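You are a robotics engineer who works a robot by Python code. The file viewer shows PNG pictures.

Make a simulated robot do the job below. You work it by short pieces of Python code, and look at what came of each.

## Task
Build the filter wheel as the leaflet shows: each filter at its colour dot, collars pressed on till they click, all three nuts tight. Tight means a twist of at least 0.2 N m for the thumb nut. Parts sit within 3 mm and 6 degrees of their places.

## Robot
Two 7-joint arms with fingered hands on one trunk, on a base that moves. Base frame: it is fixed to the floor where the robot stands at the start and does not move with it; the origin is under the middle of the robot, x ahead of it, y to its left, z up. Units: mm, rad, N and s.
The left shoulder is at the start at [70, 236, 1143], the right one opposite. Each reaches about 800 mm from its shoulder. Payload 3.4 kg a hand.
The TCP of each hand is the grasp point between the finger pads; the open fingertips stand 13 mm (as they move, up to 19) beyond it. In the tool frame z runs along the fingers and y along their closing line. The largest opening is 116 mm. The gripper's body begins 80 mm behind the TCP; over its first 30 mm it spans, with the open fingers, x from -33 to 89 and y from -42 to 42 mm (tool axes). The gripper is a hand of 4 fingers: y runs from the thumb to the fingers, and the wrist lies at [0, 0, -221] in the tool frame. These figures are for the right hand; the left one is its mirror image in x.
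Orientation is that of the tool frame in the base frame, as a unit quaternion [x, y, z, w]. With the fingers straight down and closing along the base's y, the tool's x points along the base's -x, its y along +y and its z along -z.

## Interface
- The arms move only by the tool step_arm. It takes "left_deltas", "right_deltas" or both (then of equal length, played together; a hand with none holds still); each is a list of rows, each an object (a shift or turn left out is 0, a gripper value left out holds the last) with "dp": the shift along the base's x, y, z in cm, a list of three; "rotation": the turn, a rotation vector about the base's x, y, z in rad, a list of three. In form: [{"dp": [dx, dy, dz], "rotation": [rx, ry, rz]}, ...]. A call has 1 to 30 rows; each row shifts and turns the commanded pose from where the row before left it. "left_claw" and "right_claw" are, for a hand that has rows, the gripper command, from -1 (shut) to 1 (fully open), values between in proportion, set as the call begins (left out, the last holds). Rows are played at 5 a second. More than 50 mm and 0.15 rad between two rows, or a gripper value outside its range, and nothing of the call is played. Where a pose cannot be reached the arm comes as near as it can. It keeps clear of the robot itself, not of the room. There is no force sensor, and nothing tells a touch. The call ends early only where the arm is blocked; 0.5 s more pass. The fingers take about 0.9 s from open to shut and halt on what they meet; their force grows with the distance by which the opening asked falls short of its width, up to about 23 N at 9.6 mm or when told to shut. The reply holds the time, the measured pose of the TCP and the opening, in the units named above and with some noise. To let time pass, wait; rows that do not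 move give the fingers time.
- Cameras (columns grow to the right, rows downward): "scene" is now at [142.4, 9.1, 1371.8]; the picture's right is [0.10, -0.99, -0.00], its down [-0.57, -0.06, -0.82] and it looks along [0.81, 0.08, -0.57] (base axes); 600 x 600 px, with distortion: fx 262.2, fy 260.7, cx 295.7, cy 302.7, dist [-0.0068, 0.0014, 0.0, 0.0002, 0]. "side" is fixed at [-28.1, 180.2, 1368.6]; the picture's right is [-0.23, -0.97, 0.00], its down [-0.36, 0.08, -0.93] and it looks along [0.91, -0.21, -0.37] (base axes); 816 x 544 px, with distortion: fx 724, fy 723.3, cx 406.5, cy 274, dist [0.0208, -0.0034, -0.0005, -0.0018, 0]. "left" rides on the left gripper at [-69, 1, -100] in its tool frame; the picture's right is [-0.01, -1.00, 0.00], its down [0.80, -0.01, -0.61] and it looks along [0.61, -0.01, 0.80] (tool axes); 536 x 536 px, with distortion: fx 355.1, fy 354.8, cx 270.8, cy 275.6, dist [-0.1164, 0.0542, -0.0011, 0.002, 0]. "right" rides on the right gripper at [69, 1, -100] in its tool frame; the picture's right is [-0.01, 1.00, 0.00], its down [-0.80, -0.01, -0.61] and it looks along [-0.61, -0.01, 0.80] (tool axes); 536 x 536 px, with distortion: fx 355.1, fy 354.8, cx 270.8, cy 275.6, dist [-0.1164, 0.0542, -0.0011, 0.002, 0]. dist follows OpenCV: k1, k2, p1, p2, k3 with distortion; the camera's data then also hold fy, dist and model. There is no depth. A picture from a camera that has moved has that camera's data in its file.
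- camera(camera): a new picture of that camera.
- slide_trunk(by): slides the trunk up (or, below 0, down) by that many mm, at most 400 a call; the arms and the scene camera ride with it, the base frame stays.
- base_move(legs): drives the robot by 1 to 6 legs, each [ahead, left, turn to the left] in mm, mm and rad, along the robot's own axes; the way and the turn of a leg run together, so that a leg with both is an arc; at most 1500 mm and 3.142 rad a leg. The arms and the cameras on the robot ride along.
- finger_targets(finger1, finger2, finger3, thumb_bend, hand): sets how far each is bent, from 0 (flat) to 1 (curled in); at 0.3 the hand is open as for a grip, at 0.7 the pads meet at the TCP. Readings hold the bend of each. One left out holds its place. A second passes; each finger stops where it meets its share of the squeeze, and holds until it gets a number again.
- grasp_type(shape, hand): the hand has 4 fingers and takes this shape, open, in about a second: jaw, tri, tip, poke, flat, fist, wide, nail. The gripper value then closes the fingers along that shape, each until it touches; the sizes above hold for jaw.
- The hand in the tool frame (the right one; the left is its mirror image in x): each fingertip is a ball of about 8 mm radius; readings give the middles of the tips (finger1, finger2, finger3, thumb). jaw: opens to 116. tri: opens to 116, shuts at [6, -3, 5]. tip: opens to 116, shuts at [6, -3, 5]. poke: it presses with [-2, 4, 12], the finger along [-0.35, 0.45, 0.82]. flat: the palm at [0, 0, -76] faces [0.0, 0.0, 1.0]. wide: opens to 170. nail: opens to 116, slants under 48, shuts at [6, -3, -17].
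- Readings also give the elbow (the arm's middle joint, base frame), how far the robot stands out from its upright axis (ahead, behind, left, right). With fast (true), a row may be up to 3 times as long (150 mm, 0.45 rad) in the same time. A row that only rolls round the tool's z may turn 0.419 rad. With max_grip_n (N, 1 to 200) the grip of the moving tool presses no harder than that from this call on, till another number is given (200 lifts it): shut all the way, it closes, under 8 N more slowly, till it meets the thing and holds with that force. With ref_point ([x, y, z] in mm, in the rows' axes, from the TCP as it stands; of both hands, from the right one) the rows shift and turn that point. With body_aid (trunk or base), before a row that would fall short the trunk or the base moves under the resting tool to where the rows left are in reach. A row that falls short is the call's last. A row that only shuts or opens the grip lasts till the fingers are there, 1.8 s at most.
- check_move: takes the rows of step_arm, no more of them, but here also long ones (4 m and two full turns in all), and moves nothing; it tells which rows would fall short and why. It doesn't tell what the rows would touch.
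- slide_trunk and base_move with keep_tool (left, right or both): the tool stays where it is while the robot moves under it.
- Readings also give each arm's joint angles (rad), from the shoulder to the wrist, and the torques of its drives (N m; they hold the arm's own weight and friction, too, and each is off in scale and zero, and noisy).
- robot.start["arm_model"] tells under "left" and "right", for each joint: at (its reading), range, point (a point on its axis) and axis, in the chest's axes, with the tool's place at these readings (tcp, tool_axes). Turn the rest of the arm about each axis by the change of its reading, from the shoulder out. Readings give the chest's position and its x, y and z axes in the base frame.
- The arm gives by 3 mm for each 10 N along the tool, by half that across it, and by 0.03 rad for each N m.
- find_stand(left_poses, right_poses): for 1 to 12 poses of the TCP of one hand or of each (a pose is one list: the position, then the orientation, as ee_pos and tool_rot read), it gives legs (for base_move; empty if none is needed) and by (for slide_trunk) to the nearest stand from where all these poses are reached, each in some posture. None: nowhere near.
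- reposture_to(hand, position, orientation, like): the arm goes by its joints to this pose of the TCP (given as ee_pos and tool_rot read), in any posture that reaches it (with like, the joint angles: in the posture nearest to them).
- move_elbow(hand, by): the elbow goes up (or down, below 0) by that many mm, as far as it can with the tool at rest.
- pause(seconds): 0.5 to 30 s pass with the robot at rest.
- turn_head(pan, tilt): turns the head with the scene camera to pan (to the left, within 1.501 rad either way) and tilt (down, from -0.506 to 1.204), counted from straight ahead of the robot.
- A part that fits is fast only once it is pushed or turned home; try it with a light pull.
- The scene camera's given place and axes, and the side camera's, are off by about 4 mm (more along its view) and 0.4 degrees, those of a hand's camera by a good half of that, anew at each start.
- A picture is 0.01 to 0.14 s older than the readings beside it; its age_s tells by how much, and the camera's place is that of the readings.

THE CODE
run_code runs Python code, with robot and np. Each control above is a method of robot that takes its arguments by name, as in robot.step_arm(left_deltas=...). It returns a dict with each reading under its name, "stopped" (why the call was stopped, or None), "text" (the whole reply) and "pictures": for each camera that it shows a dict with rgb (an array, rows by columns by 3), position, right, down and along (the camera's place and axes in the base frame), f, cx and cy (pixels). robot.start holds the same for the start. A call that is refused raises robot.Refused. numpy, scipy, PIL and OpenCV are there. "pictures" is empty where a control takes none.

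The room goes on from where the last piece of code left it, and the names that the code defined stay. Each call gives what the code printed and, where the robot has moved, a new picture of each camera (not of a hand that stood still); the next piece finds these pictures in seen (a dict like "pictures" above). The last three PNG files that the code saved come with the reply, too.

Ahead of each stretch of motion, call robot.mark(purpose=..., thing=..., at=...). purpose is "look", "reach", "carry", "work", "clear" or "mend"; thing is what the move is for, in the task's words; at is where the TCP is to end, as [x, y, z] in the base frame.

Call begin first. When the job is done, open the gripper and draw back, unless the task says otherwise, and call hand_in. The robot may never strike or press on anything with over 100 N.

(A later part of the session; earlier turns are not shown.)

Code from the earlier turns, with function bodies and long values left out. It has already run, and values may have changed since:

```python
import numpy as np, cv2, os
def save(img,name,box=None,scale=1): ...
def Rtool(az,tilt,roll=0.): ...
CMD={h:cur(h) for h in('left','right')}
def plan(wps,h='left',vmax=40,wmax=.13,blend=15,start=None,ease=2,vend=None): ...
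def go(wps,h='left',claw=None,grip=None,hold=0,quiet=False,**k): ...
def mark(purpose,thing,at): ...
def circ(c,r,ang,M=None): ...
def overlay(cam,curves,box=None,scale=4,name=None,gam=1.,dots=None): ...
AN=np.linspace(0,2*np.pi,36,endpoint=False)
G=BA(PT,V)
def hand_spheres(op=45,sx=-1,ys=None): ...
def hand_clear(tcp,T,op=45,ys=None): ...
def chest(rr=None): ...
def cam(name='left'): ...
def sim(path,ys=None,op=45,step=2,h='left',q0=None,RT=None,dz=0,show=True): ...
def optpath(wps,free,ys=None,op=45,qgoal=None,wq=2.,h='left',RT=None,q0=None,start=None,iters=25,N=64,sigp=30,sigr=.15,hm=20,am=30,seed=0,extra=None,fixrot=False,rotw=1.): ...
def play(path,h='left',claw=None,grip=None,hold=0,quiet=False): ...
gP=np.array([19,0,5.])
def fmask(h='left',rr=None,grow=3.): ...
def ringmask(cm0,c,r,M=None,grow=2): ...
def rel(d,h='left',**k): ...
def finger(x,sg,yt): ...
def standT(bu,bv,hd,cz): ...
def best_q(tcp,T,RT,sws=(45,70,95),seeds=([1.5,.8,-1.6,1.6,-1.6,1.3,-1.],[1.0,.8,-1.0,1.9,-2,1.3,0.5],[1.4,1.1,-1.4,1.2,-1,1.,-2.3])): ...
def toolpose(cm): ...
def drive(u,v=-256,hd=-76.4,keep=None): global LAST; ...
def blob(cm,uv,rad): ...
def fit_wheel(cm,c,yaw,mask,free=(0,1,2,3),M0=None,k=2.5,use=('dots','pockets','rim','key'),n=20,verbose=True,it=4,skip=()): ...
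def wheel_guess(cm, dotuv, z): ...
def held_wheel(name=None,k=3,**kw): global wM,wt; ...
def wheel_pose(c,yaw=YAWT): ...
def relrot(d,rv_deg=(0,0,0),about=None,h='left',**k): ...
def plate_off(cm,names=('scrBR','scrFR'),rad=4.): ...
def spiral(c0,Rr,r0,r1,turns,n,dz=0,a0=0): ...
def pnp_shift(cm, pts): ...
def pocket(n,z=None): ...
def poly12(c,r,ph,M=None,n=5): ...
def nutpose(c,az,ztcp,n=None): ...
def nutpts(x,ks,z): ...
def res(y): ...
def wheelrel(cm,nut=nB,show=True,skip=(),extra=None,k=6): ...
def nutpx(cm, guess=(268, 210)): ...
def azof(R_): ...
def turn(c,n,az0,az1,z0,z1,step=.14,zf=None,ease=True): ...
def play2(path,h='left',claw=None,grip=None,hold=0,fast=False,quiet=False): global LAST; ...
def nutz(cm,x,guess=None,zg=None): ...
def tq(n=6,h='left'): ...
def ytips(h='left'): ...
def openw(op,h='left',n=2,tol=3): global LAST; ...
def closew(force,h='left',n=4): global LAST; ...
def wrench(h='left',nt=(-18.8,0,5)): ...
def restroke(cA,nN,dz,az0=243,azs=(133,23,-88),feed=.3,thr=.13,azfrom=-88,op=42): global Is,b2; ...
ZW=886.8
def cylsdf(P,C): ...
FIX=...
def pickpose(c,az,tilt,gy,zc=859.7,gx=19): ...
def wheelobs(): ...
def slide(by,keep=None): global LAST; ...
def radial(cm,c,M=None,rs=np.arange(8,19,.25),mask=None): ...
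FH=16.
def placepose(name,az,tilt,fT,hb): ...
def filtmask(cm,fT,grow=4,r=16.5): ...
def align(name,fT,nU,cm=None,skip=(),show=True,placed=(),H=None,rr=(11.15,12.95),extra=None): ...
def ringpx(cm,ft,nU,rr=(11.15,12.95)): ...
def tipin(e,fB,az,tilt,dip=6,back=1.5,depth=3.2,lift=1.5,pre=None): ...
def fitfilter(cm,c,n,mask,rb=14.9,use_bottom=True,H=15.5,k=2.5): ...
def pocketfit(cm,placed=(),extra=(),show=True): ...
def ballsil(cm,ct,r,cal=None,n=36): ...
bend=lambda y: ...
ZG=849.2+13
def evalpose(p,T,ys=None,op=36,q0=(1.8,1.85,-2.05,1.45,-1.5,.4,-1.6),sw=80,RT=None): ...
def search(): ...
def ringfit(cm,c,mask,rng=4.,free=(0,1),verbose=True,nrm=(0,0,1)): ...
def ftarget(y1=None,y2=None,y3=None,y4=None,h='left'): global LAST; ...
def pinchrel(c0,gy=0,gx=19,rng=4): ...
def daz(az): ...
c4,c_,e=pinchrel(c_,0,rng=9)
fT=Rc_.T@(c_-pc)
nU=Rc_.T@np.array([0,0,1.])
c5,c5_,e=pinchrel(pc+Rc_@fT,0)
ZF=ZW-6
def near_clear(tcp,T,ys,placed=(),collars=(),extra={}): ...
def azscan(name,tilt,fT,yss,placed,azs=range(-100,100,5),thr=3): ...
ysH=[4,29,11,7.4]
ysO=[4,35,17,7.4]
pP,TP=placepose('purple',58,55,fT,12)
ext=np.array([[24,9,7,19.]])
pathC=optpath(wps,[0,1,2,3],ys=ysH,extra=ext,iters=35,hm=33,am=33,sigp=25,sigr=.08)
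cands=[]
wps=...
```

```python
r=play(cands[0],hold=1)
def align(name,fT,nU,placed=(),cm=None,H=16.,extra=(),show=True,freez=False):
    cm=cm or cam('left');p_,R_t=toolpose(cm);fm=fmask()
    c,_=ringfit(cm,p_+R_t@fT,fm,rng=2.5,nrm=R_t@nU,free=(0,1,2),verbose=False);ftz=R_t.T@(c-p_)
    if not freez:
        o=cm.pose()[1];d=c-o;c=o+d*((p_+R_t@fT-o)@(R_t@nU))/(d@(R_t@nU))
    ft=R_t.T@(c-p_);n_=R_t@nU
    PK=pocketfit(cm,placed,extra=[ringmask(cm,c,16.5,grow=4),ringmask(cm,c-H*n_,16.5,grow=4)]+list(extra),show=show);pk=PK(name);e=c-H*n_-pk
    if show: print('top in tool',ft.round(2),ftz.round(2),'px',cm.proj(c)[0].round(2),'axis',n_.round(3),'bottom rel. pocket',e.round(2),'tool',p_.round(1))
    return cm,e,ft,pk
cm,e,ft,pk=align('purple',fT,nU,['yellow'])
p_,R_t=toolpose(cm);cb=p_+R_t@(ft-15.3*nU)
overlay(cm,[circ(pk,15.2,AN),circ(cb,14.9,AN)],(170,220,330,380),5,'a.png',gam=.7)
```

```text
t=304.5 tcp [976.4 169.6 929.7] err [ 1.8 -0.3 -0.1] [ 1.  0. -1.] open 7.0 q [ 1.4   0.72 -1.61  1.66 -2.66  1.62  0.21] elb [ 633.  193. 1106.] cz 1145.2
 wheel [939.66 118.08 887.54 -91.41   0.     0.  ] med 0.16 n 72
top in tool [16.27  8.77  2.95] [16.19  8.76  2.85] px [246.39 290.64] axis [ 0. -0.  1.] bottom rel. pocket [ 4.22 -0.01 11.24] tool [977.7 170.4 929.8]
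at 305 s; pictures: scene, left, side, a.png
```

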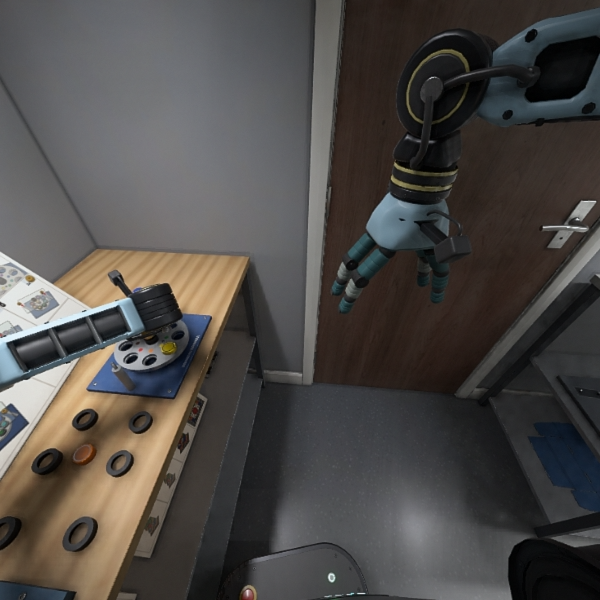

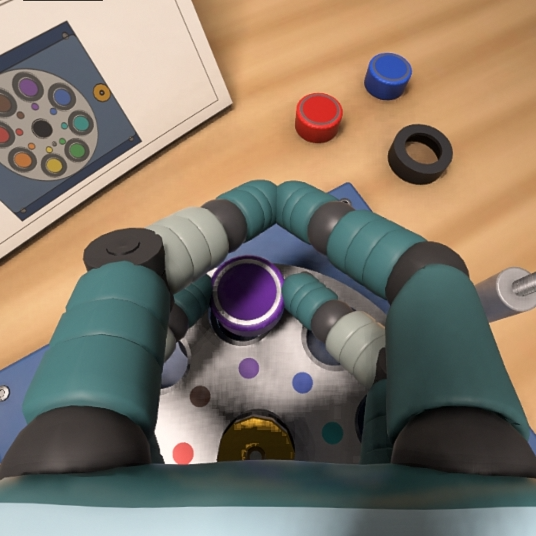

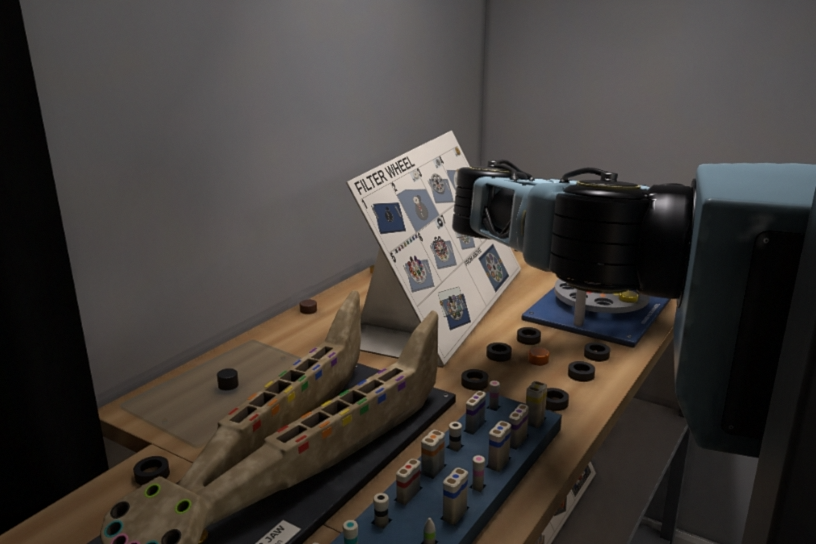

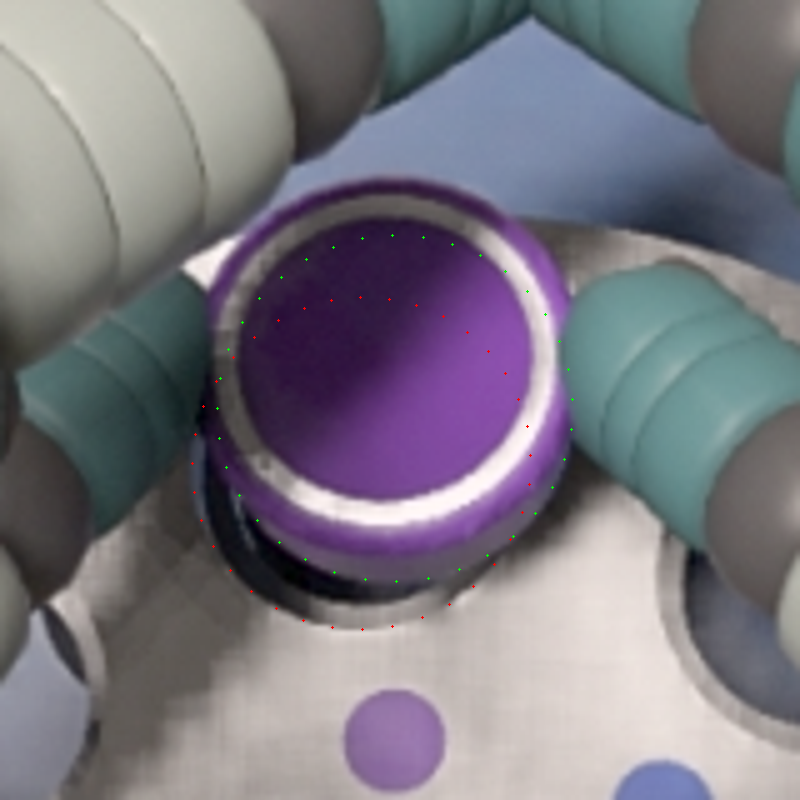

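```python
fT=ft.copy()
def lower(e,zto=1.,vmax=5):
    c0=CMD['left'][0];d=np.r_[-e[:2],zto-e[2]]
    return go([c0+d*[1,1,.55],c0+d],vmax=vmax,hold=2,blend=2)
lower(e)
cm,e,ft,pk=align('purple',fT,nU,['yellow'])
p_,R_t=toolpose(cm);cb=p_+R_t@(ft-15.3*nU)
overlay(cm,[circ(pk,15.2,AN),circ(cb,14.9,AN)],(170,220,330,380),5,'a.png',gam=.7)
```

```text
t=307.9 tcp [973.  170.1 919.3] err [ 2.7  0.1 -0.3] [ 1.  0. -1.] open 7.0 q [ 1.38  0.73 -1.62  1.68 -2.68  1.61  0.23] elb [ 630.  195. 1105.] cz 1145.2
 wheel [939.84 117.85 887.32 -91.45   0.     0.  ] med 0.15 n 59
top in tool [16.27  8.74  2.94] [16.21  8.73  2.87] px [246.47 290.66] axis [ 0. -0.  1.] bottom rel. pocket [-1.01  0.09  1.16] tool [972.6 170.3 919.5]
at 308 s; pictures: scene, left, side, a.png
```

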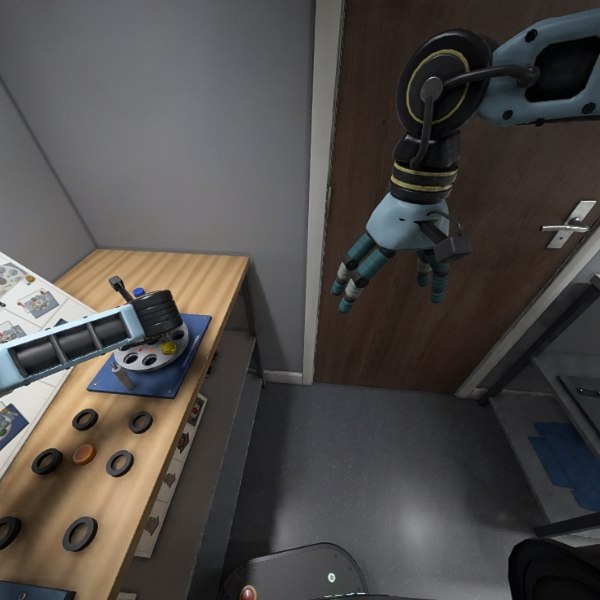

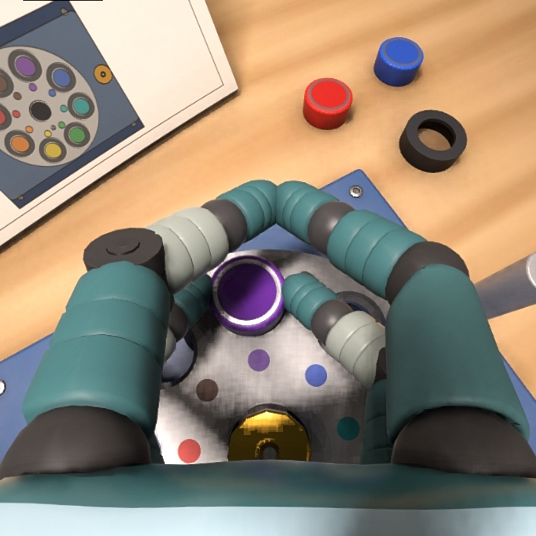

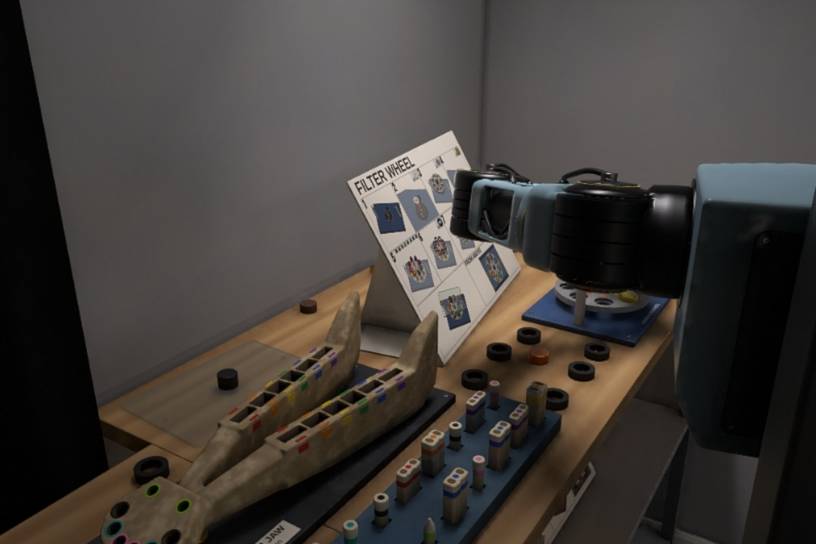

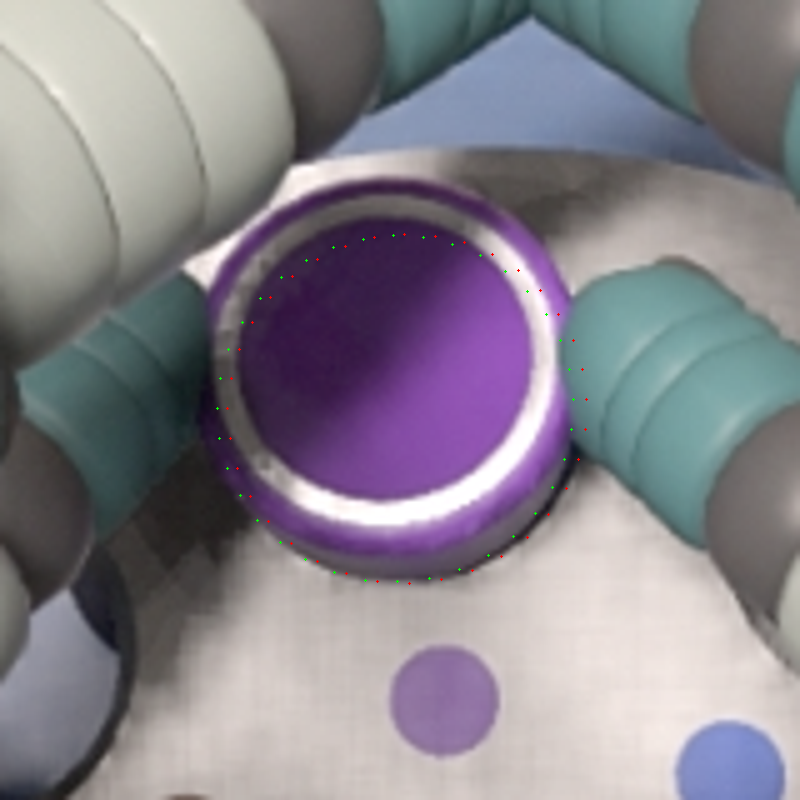

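```python
def tipin(e,fB,az,tilt,dip=5,back=1.4,depth=2.9,z0=.6):
    c0,R0=CMD['left'];B0=c0+R0@fB-e;d=daz(az)
    K=[(-back*.7,z0+.7,dip*.55),(-back,z0,dip),(-back,-.5,dip),(-back,-1.3,dip),(-back*.3,-1.7,dip),(.5,-2.1,dip),(1.1,-2.5,dip*.9),(1.1,-depth,dip*.55),(.6,-depth,dip*.2),(.2,-depth,0)]
    out=[(c0,R0)]
    for s,z,t in K:
        T=Rtool(az,tilt-t);out.append((B0+d*s+[0,0,z]-T@fB,T))
    return out
fB=ft-FH*nU
r=play(tipin(e,fB,58,55),hold=1)
cm,e,ft,pk=align('purple',fT,nU,['yellow']);print(wrench(nt=gP))
p_,R_t=toolpose(cm);cb=p_+R_t@(ft-15.3*nU)
overlay(cm,[circ(pk,15.2,AN)],(170,220,330,380),5,'a.png',gam=.7)
```

```text
t=312.6 tcp [972.8 170.7 915.7] err [1.3 0.7 0.2] [-2.  1. -4.] open 7.0 q [ 1.37  0.72 -1.62  1.67 -2.68  1.6   0.23] elb [ 631.  191. 1098.] cz 1145.2
 wheel [940.03 117.21 886.74 -91.28   0.     0.  ] med 0.16 n 59
top in tool [16.27  8.65  2.94] [16.19  8.65  2.84] px [246.7  290.65] axis [0. 0. 1.] bottom rel. pocket [-0.25  0.43 -2.96] tool [973.4 170.1 914.8]
[ 2.32  4.71 -0.05]
at 313 s; pictures: scene, left, side, a.png
```

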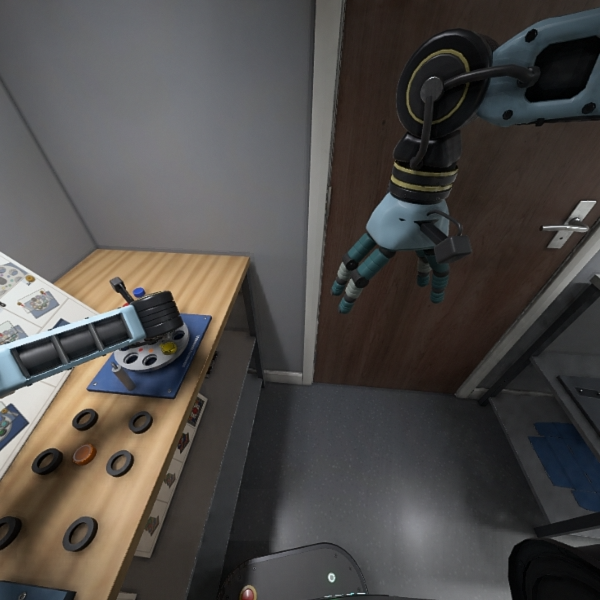

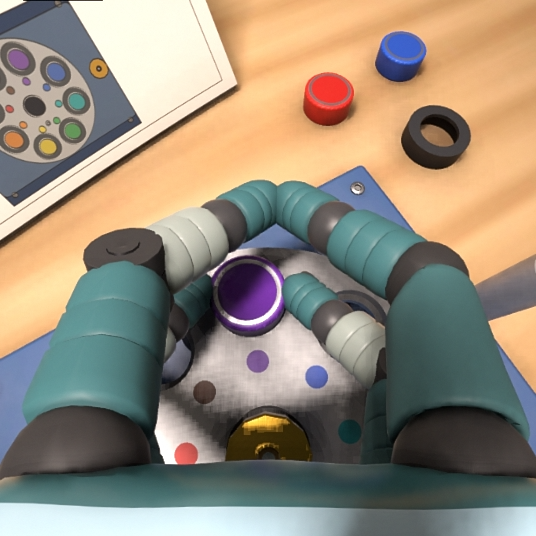

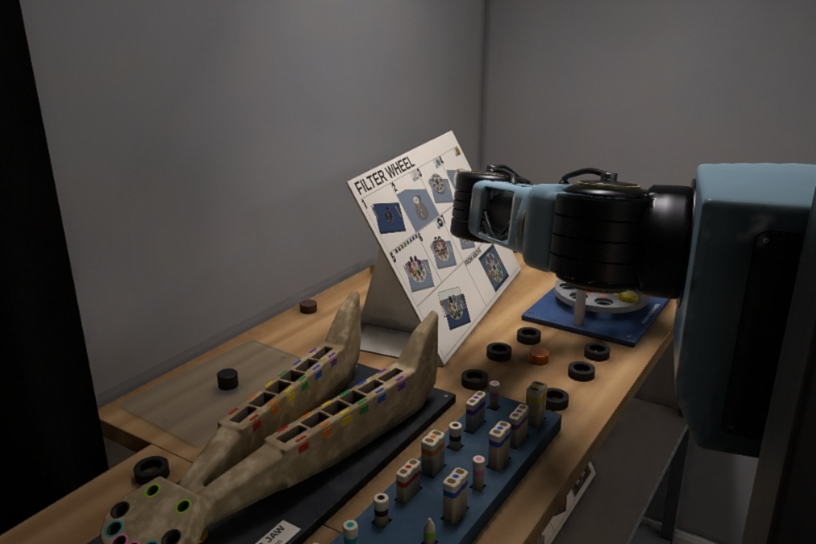

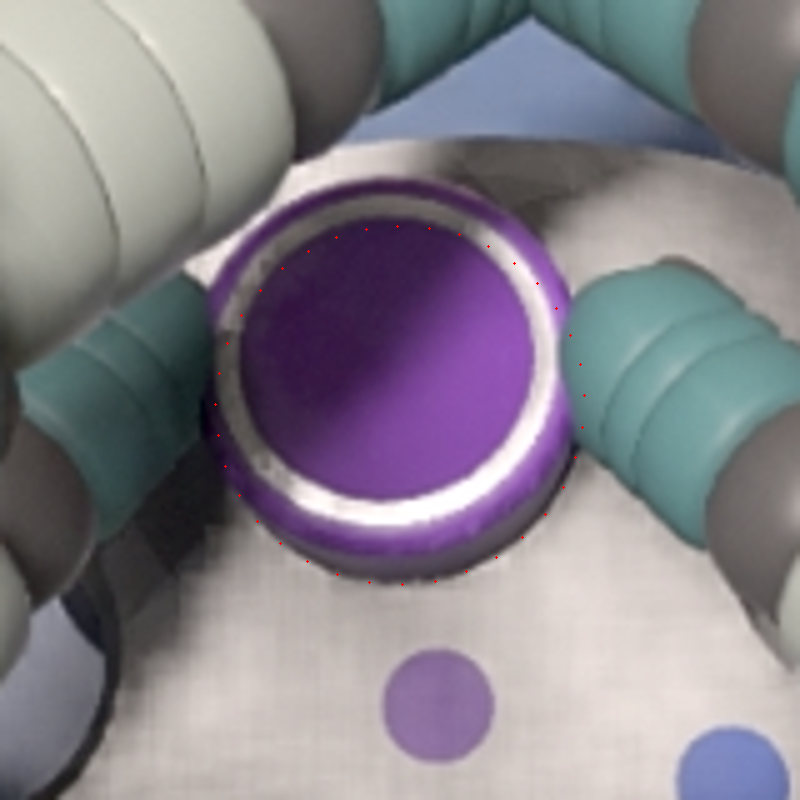

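```python
mark('clear','purple filter',CMD['left'][0]+[0,0,40])
ftarget(8,35,17,9)
def seated(name,placed,cm=None):
    cm=cm or cam('left');PK=pocketfit(cm,list(placed)+[name]);pk=PK(name)
    c_,M_=ringfit(cm,pk+[0,0,10],fmask(),free=(0,1,2),rng=3);print(name,'top rel pocket',(c_-pk).round(2),'tips',ytips())
    uv=cm.proj(c_)[0];overlay(cm,[circ(pk,15.2,AN),circ(c_,11.15,AN)],(uv[0]-70,uv[1]-70,uv[0]+70,uv[1]+70),4.5,'a.png',gam=.7);return c_-pk
seated('purple',['yellow'])
```

```text
tips [  7.9  37.  -17.3 -10.3] 314.0
 wheel [940.07 117.24 886.77 -91.15   0.     0.  ] med 0.15 n 68
 disc [962.25 168.92 896.45] n [0. 0. 1.] med 0.09 80
purple top rel pocket [-0.28  0.37  9.68] tips [  7.9  37.  -17.3 -10.3]
at 314 s; pictures: scene, left, side, a.png
```

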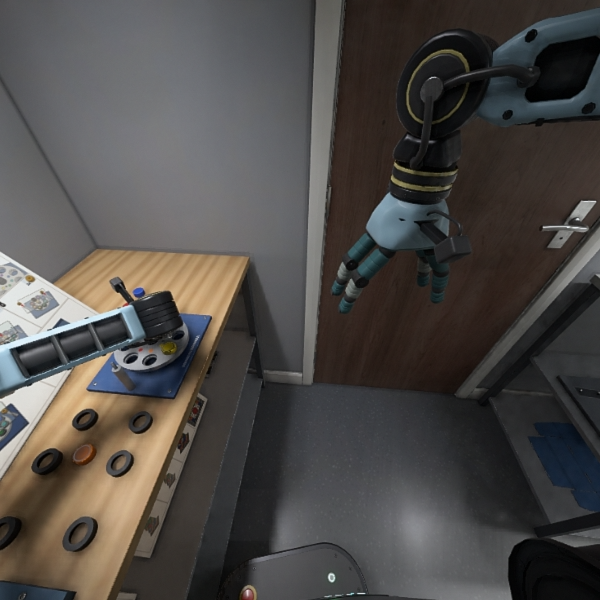

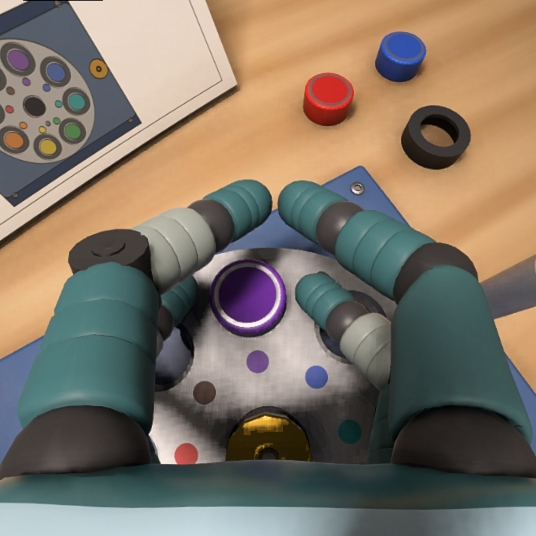

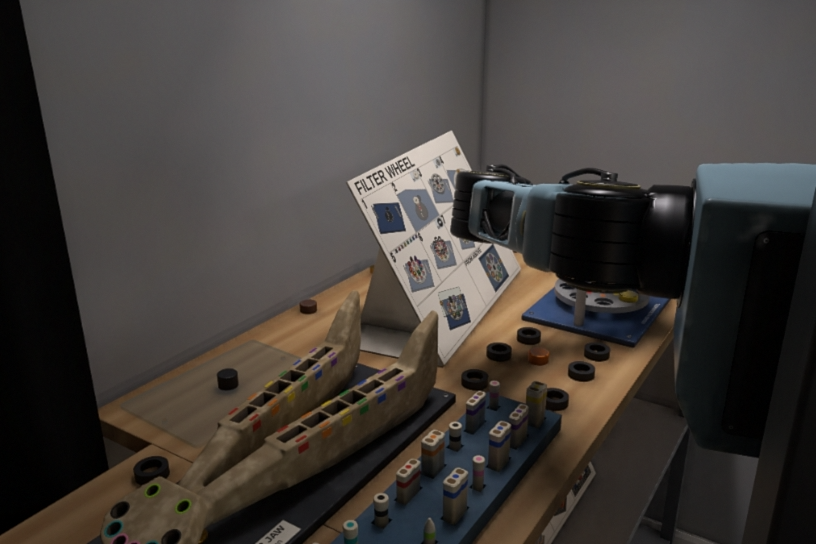

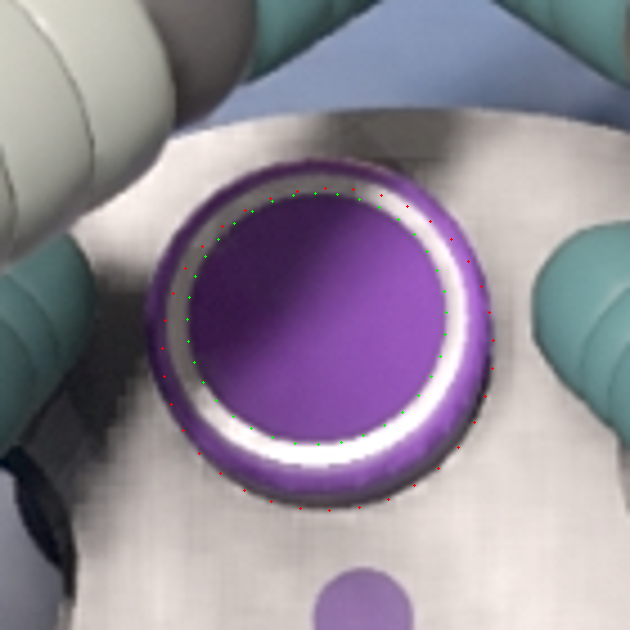

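```python
ysO=[8,37,17.3,10.3];ysH=[5,29.5,10.5,6]
def fTof(tilt,gy,up=3.3,gx=19): return np.array([gx,gy,5.])+up*(Rtool(0,tilt).T@np.array([0,0,1.]))
for tilt in (42,48,54):
    print(tilt,end=': ');azscan('brown',tilt,fTof(tilt,9.5),[ysH,[8,35,16.5,9]],['yellow','purple'],azs=range(-70,110,5),thr=4)
    for az in (30,35,40):
        p,T=pickpose(G['brown'],az,tilt,9.8,zc=ZG);print('   pick',az,evalpose(p,T,ys=ysO,sw=76))
```

```text
42: -50 (4.9, 'nut') 24 | -20 (5.5, 'nut') 20 | -15 (7.3, 'nut') 19 | -10 (9.4, 'nut') 17 | -5 (9.7, 'nut') 17 | 0 (10.4, 'nut') 15 | 5 (9.7, 'hub') 15 | 10 (6.9, 'hub') 12 | 
   pick 30 (37, 7, 49, np.float64(0.0))
   pick 35 (37, 9, 40, np.float64(0.0))
   pick 40 (36, 10, 31, np.float64(0.0))
48: -50 (6.2, 'purple') 25 | -45 (7.3, 'nut') 22 | -40 (6.4, 'nut') 20 | -35 (6.0, 'nut') 19 | -30 (6.1, 'nut') 19 | -25 (6.6, 'nut') 17 | -20 (7.6, 'nut') 16 | -15 (8.9, 'nut') 16 | -10 (10.6, 'nut') 13 | -5 (10.0, 'sL') 10 | 0 (7.9, 'sL') 6 | 5 (6.0, 'sL') 5 | 10 (5.7, 'sL') 5 | 
   pick 30 (34, 10, 53, np.float64(0.0))
   pick 35 (34, 12, 46, np.float64(0.0))
   pick 40 (34, 13, 39, np.float64(0.0))
54: -50 (6.2, 'purple') 25 | -45 (8.4, 'purple') 22 | -40 (10.2, 'nut') 19 | -35 (9.6, 'nut') 18 | -30 (9.4, 'nut') 18 | -25 (9.6, 'nut') 16 | -20 (10.1, 'nut') 14 | -15 (10.7, 'pL') 12 | -10 (9.1, 'pL') 8 | -5 (5.4, 'sL') 4 | 
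   pick 30 (32, 12, 45, np.float64(0.0))
   pick 35 (31, 15, 36, np.float64(0.0))
   pick 40 (31, 17, 27, np.float64(0.0))
at 314 s; pictures: none, as the robot has not moved
```

```python
G['brown']=np.array([669.3,542.5,865.2])
tB,TB=pickpose(G['brown'],33,48,9.8,zc=ZG);preB=tB+[-16,-12,34]
print(evalpose(preB,TB,ys=ysO))
p0,R0=CMD['left']
wps=[(p0+[0,0,50],Rtool(57,53)),(np.array([860,270,1090.]),Rtool(42,48)),(np.array([700,430,1180.]),Rtool(25,42)),(np.array([645,505,1050.]),Rtool(28,46)),(preB+[-5,-6,35],TB),(preB,TB)]
pathB=optpath(wps,[1,2,3,4],ys=ysO,iters=35,hm=33,am=33,sigp=25,sigr=.12,qgoal=[1.7,1.95,-2.0,1.45,-1.4,.45,-1.8],wq=1.,rotw=.5)
q=sim(pathB,ys=ysO,step=2)
q2=sim(plan([(tB+[-3,-2,16],TB),(tB,TB)],start=(preB,TB),vmax=15),ys=ysO,step=2,q0=q)
```

```text
(39, 23, 44, np.float64(0.0))
cost 34.2 arm 41 hand 23 jm 0.18 err 1.5 [ 1.79  1.97 -1.94  1.48 -1.46  0.58 -1.81]
0 [972. 170. 916.] e 0.0 [ 1.37  0.72 -1.62  1.67 -2.68  1.6   0.23] sw 90 arm 83 {'obs': 33, 'wall': 391, 'table': 53}
2 [963. 179. 963.] e 0.1 [ 1.45  0.81 -1.56  1.75 -2.58  1.63  0.11] sw 91 arm 94 {'obs': 51, 'wall': 382, 'table': 101}
4 [ 926.  216. 1026.] e 0.2 [ 1.56  1.04 -1.47  1.91 -2.39  1.6  -0.15] sw 93 arm 91 {'obs': 105, 'wall': 342, 'table': 165}
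6 [ 884.  260. 1079.] e 0.2 [ 1.67  1.25 -1.38  1.95 -2.18  1.57 -0.46] sw 97 arm 106 {'obs': 95, 'wall': 294, 'table': 220}
8 [ 842.  313. 1124.] e 0.2 [ 1.75  1.41 -1.3   1.89 -2.03  1.56 -0.73] sw 103 arm 129 {'obs': 66, 'wall': 239, 'table': 266}
10 [ 799.  372. 1161.] e 0.2 [ 1.81  1.51 -1.24  1.77 -1.93  1.56 -0.95] sw 110 arm 133 {'obs': 31, 'wall': 180, 'table': 304}
12 [ 753.  434. 1184.] e 0.2 [ 1.86  1.59 -1.19  1.59 -1.85  1.53 -1.19] sw 118 arm 140 {'obs': 46, 'wall': 117, 'table': 328}
14 [ 707.  489. 1151.] e 0.5 [ 1.84  1.78 -1.27  1.47 -1.62  1.29 -1.47] sw 116 arm 131 {'obs': 44, 'wall': 58, 'table': 286}
16 [ 676.  514. 1081.] e 0.2 [ 1.85  1.94 -1.49  1.45 -1.39  1.04 -1.75] sw 108 arm 97 {'obs': 40, 'wall': 32, 'table': 213}
18 [ 663.  509. 1001.] e 0.2 [ 1.83  2.05 -1.7   1.56 -1.4   0.82 -1.87] sw 99 arm 53 {'obs': 40, 'wall': 38, 'table': 139}
20 [663. 520. 927.] e 0.2 [ 1.8   2.01 -1.9   1.52 -1.46  0.61 -1.84] sw 89 arm 43 {'obs': 37, 'wall': 30, 'table': 67}
21 [666. 527. 914.] e 0.1 [ 1.8   1.97 -1.94  1.48 -1.46  0.58 -1.81] sw 87 arm 44 {'obs': 39, 'wall': 23, 'table': 55}
0 [666. 527. 914.] e 0.0 [ 1.8   1.97 -1.94  1.48 -1.46  0.58 -1.81] sw 87 arm 44 {'obs': 39, 'wall': 23, 'table': 55}
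2 [674. 533. 903.] e 0.0 [ 1.81  1.92 -1.99  1.43 -1.43  0.54 -1.83] sw 85 arm 47 {'obs': 40, 'wall': 17, 'table': 44}
4 [681. 539. 884.] e 0.1 [ 1.83  1.87 -2.08  1.36 -1.35  0.48 -1.88] sw 82 arm 52 {'obs': 37, 'wall': 12, 'table': 25}
5 [682. 539. 880.] e 0.0 [ 1.84  1.86 -2.1   1.35 -1.33  0.46 -1.9 ] sw 81 arm 49 {'obs': 34, 'wall': 11, 'table': 21}
at 314 s; pictures: none, as the robot has not moved
```

```python
mark('reach','brown filter',tB)
r=play(pathB,hold=1)
c2=cam('left');cB,_=ringfit(c2,G['brown'],fmask(),free=(0,1,2));pc,Rc_=toolpose(c2);dcam=CMD['left'][0]-pc;print('cmd-cam',dcam)
if np.linalg.norm(cB-G['brown'])<5:
    cB2,_=ringfit(c2,np.r_[cB[:2],865.2*.5+cB[2]*.5],fmask(),rng=2)
    tB,TB=pickpose(cB2,33,48,9.8,zc=cB2[2]-3.4);tgt=tB+dcam-.8*daz(33)
    r=go([(tgt+[-3,-2,16],TB),(tgt,TB)],vmax=14,blend=8,hold=1)
    c3,c_,e=pinchrel(cB2,9.8)
    overlay(c3,[circ(c_,11.15,AN)],(100,150,410,430),3,'a.png')
```

```text
t=319.5 tcp [668.6 529.2 915.5] err [2.5 2.  1.8] [ 0. -4. -5.] open 2.5 q [ 1.8   1.96 -1.95  1.47 -1.45  0.57 -1.83] elb [ 317.  222. 1113.] cz 1146.8
 disc [669.7  543.35 865.57] n [0. 0. 1.] med 0.08 64
cmd-cam [-2.69 -3.84 -1.99]
 disc [669.72 543.37 865.38] n [0. 0. 1.] med 0.09 64
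t=321.0 tcp [679.6 535.3 877.8] err [ 0.3 -0.4  0.3] [-0. -5. -8.] open 2.5 q [ 1.84  1.88 -2.11  1.38 -1.34  0.46 -1.9 ] elb [ 339.  232. 1113.] cz 1144.4
 disc [669.43 542.82 864.68] n [0. 0. 1.] med 0.06 68
filter top rel. pinch: along 3.42 y 0.81 up 5.01 | tool [679.8 536.9 877.2] tips [  7.9  37.  -15.5 -10.3]
at 321 s; pictures: scene, left, side, a.png
```

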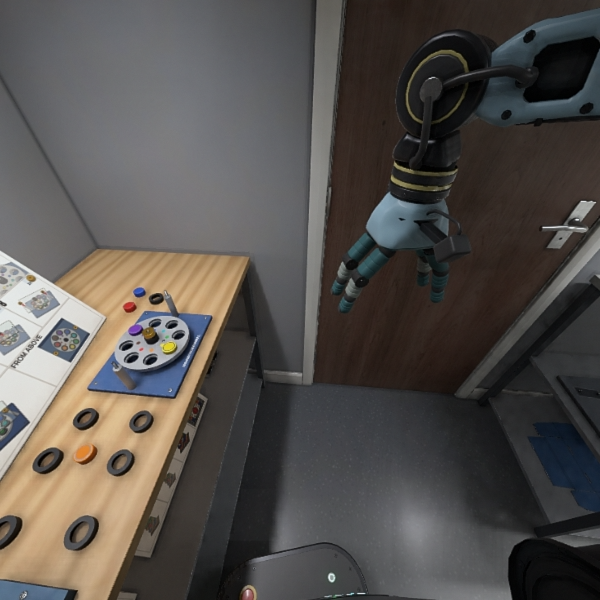

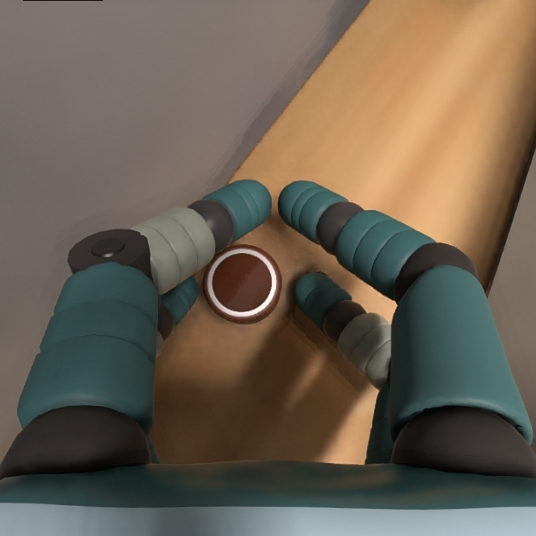

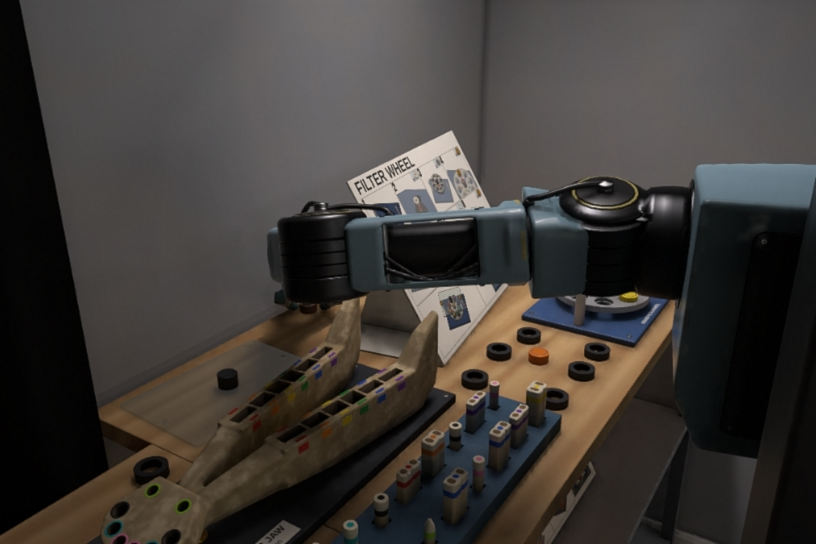

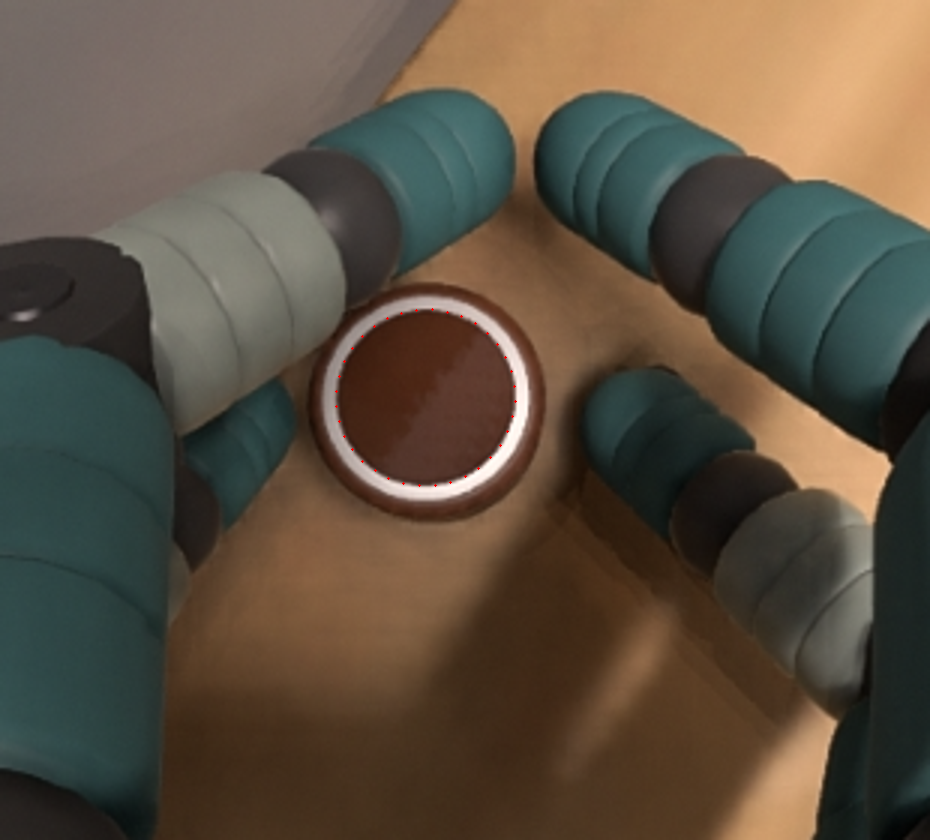

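```python
def grab(name,c_,force=12,lift=(-8,-8,24),gy=0):
    global fT,nU,c4,c5
    closew(force,n=5)
    c4,c_,e=pinchrel(c_,0,rng=4)
    I1=overlay(c4,[circ(c_,11.15,AN)],(180,220,340,380),3.2)
    pc,Rc_=toolpose(c4);fT=Rc_.T@(c_-pc);nU=Rc_.T@np.array([0,0,1.]);print(fT,nU)
    mark('carry',name+' filter',pocket(name))
    return I1
rel(3.0*daz(33)+[0,0,1.6],vmax=4)
I1=grab('brown',c_);save(I1,'a.png')
ysH=np.abs(ytips());ext=np.array([[24,9,7,19.]])
azscan('brown',48,fT,[ysH,[8,35,16.5,9]],['yellow','purple'],azs=range(-25,5,3),thr=4)
pP,TP=placepose('brown',-10,48,fT,12);p0,R0=CMD['left']
wps=[(p0+[-10,-12,40],R0),(np.array([665,508,1060.]),Rtool(24,45)),(np.array([740,440,1185.]),Rtool(10,40)),(np.array([860,270,1090.]),Rtool(0,45)),(pP+[-8,3,55],TP),(pP,TP)]
pathC=optpath(wps,[1,2,3],ys=ysH,extra=ext,iters=35,hm=33,am=33,sigp=25,sigr=.12,rotw=.5)
q=sim(pathC,ys=ysH,step=2)
```

```text
t=321.6 tcp [681.3 537.7 877.8] err [-0.5  0.3 -1.3] [-1. -3. -5.] open 2.5 q [ 1.84  1.87 -2.11  1.37 -1.34  0.46 -1.9 ] elb [ 340.  234. 1115.] cz 1144.4
closed [  4.8  28.3 -12.2  -4.3] 322.7
 disc [669.98 540.66 865.21] n [0. 0. 1.] med 0.09 65
filter top rel. pinch: along -0.35 y 8.51 up 4.05 | tool [682.4 538.5 878.7] tips [  4.8  28.3 -12.2  -4.3]
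[16.2   8.51  2.04] [-0.75 -0.   -0.67]
-25 (6.8, 'nut') 18 | -22 (7.4, 'nut') 17 | -19 (8.2, 'nut') 17 | -16 (9.1, 'nut') 17 | -13 (10.1, 'nut') 16 | -10 (11.2, 'nut') 14 | -7 (11.4, 'sL') 12 | -4 (10.7, 'sL') 9 | -1 (8.6, 'sL') 7 | 2 (7.0, 'sL') 6 | 
cost 85.6 arm 39 hand -12 jm 0.33 err 3.6 [ 1.43  1.37 -1.63  1.94 -1.89  0.58 -1.27]
0 [682. 537. 879.] e 0.0 [ 1.84  1.87 -2.11  1.37 -1.34  0.46 -1.9 ] sw 81 arm 47 {'obs': 35, 'wall': 13, 'table': 19}
2 [669. 526. 927.] e 0.3 [ 1.8   1.99 -1.91  1.51 -1.48  0.58 -1.82] sw 89 arm 43 {'obs': 41, 'wall': 25, 'table': 66}
4 [ 645.  514. 1004.] e 0.2 [ 1.84  2.15 -1.72  1.64 -1.45  0.71 -1.95] sw 99 arm 67 {'obs': 41, 'wall': 37, 'table': 139}
6 [ 622.  503. 1081.] e 0.2 [ 1.9   2.23 -1.55  1.69 -1.35  0.84 -2.11] sw 109 arm 99 {'obs': 41, 'wall': 44, 'table': 211}
8 [ 639.  487. 1157.] e 0.1 [ 1.9   2.15 -1.37  1.67 -1.31  0.97 -2.08] sw 116 arm 107 {'obs': 38, 'wall': 57, 'table': 285}
10 [ 704.  457. 1194.] e 0.1 [ 1.85  1.97 -1.28  1.64 -1.35  1.04 -1.9 ] sw 117 arm 128 {'obs': 61, 'wall': 81, 'table': 324}
12 [ 762.  402. 1189.] e 0.1 [ 1.82  1.87 -1.28  1.74 -1.4   1.03 -1.78] sw 113 arm 134 {'obs': 51, 'wall': 130, 'table': 321}
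14 [ 813.  341. 1168.] e 0.1 [ 1.78  1.78 -1.31  1.85 -1.46  1.01 -1.68] sw 108 arm 128 {'obs': 54, 'wall': 186, 'table': 301}
16 [ 856.  283. 1133.] e 0.1 [ 1.73  1.68 -1.36  1.93 -1.53  0.95 -1.58] sw 102 arm 125 {'obs': 77, 'wall': 240, 'table': 267}
18 [ 884.  233. 1075.] e 0.1 [ 1.65  1.6  -1.44  1.99 -1.61  0.86 -1.48] sw 96 arm 121 {'obs': 94, 'wall': 286, 'table': 212}
20 [ 908.  188. 1012.] e 0.2 [ 1.56  1.49 -1.52  2.   -1.72  0.75 -1.38] sw 91 arm 108 {'obs': 66, 'wall': 329, 'table': 150}
22 [926. 160. 943.] e 0.2 [ 1.46  1.38 -1.61  1.95 -1.86  0.62 -1.29] sw 87 arm 84 {'obs': 25, 'wall': 353, 'table': 84}
23 [928. 160. 928.] e 0.0 [ 1.43  1.37 -1.63  1.94 -1.89  0.58 -1.27] sw 86 arm 79 {'obs': 18, 'wall': 354, 'table': 69}
at 323 s; pictures: scene, side, a.png
```

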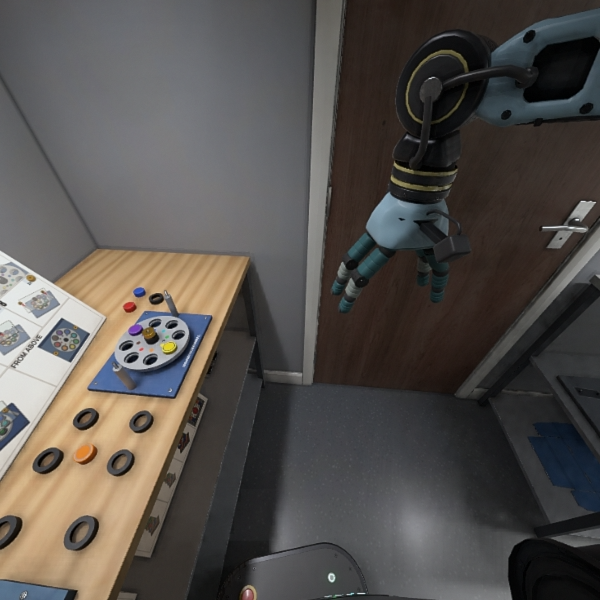

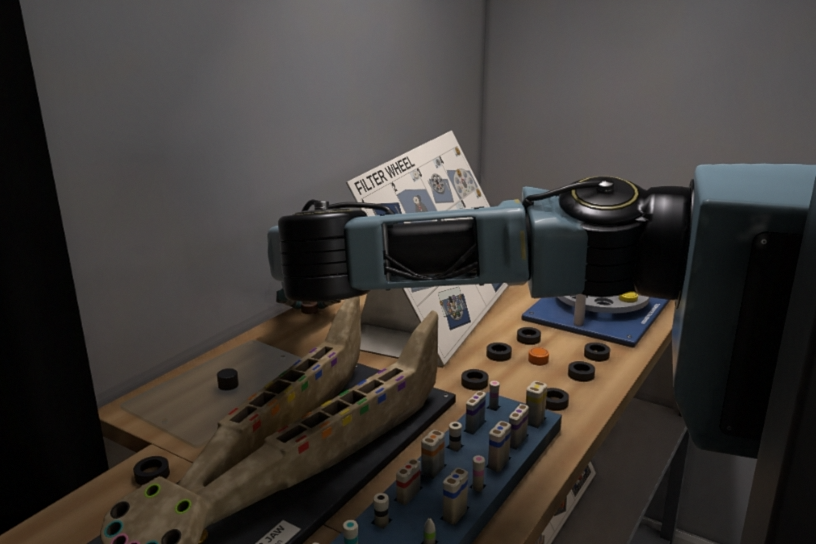

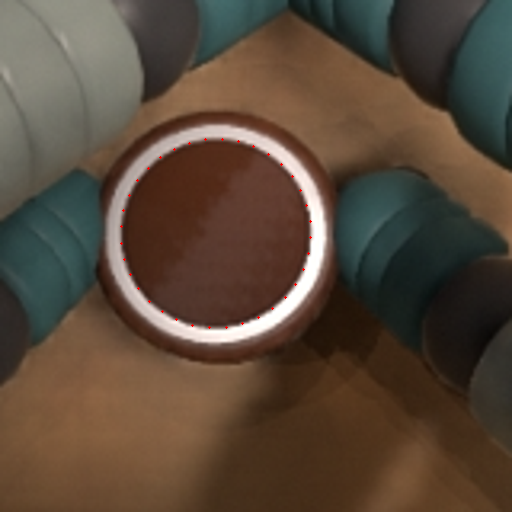

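```python
r=play(pathC,hold=2)
placed=['yellow','purple']
cm,e,ft,pk=align('brown',fT,nU,placed)
if np.linalg.norm(ft-fT)<1.5 and np.linalg.norm(e[:2])<7:
    fT=ft.copy();lower(e,zto=1.4)
    cm,e,ft,pk=align('brown',fT,nU,placed)
p_,R_t=toolpose(cm);cb=p_+R_t@(ft-15.3*nU)
overlay(cm,[circ(pk,15.2,AN),circ(cb,14.9,AN)],(170,220,330,380),4,'a.png',gam=.7)
```

```text
t=327.8 tcp [929.4 160.  927.8] err [ 1.3  0.4 -0.4] [ 2. -2.  4.] open 5.2 q [ 1.4   1.37 -1.6   1.94 -1.91  0.58 -1.26] elb [ 473.  260. 1130.] cz 1145.4
 wheel [940.08 117.89 886.9  -91.26   0.     0.  ] med 0.09 n 123
top in tool [16.27  8.6   1.96] [16.22  8.6   1.89] px [246.68 292.33] axis [-0. -0.  1.] bottom rel. pocket [ 1.89  0.29 11.03] tool [929.4 160.2 927.4]
t=329.1 tcp [926.4 158.9 920.1] err [ 0.2 -0.4  1.5] [-0. -3.  3.] open 5.2 q [ 1.38  1.37 -1.61  1.94 -1.93  0.56 -1.25] elb [ 472.  260. 1128.] cz 1145.4
 wheel [939.07 117.06 887.16 -91.29   0.     0.  ] med 0.08 n 134
top in tool [16.26  8.62  1.97] [16.21  8.61  1.91] px [246.65 292.29] axis [-0. -0.  1.] bottom rel. pocket [-0.31  0.4   2.18] tool [926.2 159.6 918.8]
at 329 s; pictures: scene, left, side, a.png
```

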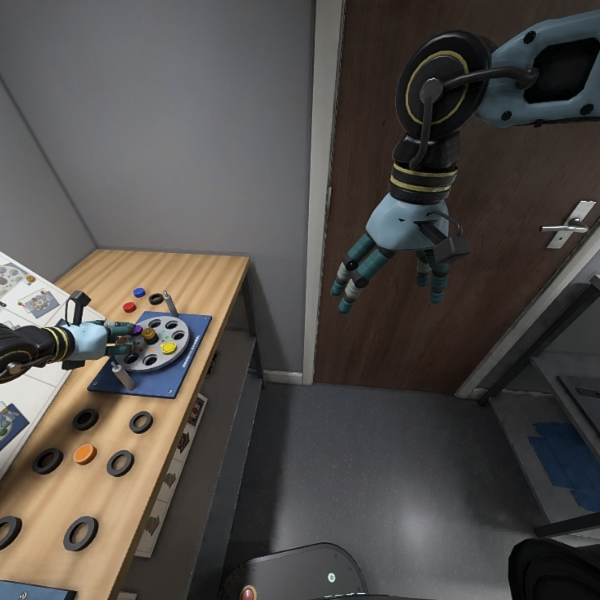

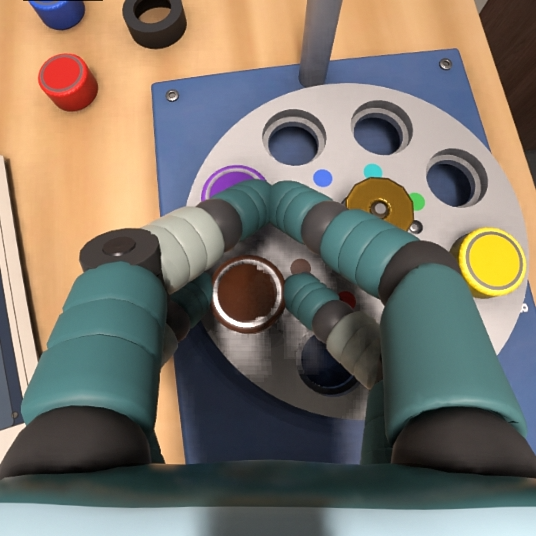

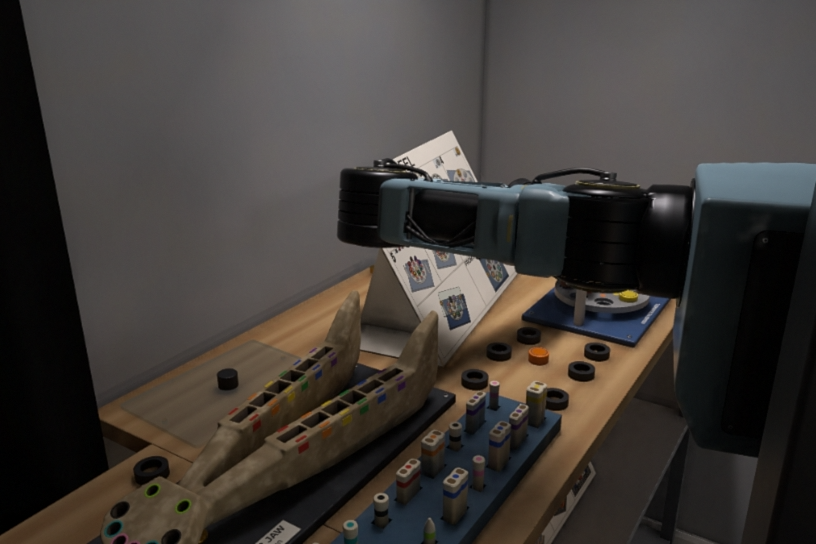

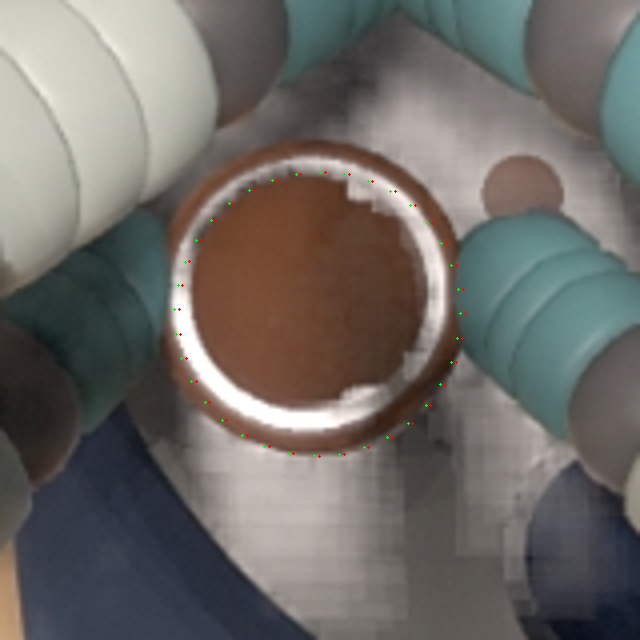

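```python
def insert(name,e,ft,az,tilt,placed,depth=2.7,**k):
    global cm
    r=play(tipin(e,ft-FH*nU,az,tilt,depth=depth,**k),hold=1)
    cm,e,ft,pk=align(name,fT,nU,placed);print(wrench(nt=gP));return e
e=insert('brown',e,ft,-10,48,placed)
if e[2]<-1.5:
    mark('clear','brown filter',CMD['left'][0]+[0,0,40])
    ftarget(8,35,17,9);seated('brown',placed)
```

```text
t=331.5 tcp [928.  160.6 915.2] err [1.3 1.7 1.5] [-0.  0. -4.] open 5.2 q [ 1.37  1.36 -1.6   1.92 -1.92  0.55 -1.27] elb [ 475.  261. 1128.] cz 1145.4
 wheel [939.41 117.93 887.35 -91.31   0.     0.  ] med 0.09 n 134
top in tool [16.28  8.77  1.95] [16.33  8.77  2.01] px [246.24 292.36] axis [ 0.01 -0.    1.  ] bottom rel. pocket [ 0.86  0.2  -2.04] tool [927.9 160.  914.7]
[ 4.99 -0.75 -0.01]
tips [  8.2  36.  -17.4 -10.4] 332.5
 wheel [939.41 117.85 887.38 -91.27   0.     0.  ] med 0.08 n 135
 disc [919.25 170.39 897.21] n [0. 0. 1.] med 0.09 74
brown top rel pocket [0.12 0.34 9.84] tips [  8.2  36.  -17.4 -10.4]
at 333 s; pictures: scene, left, side, a.png
```

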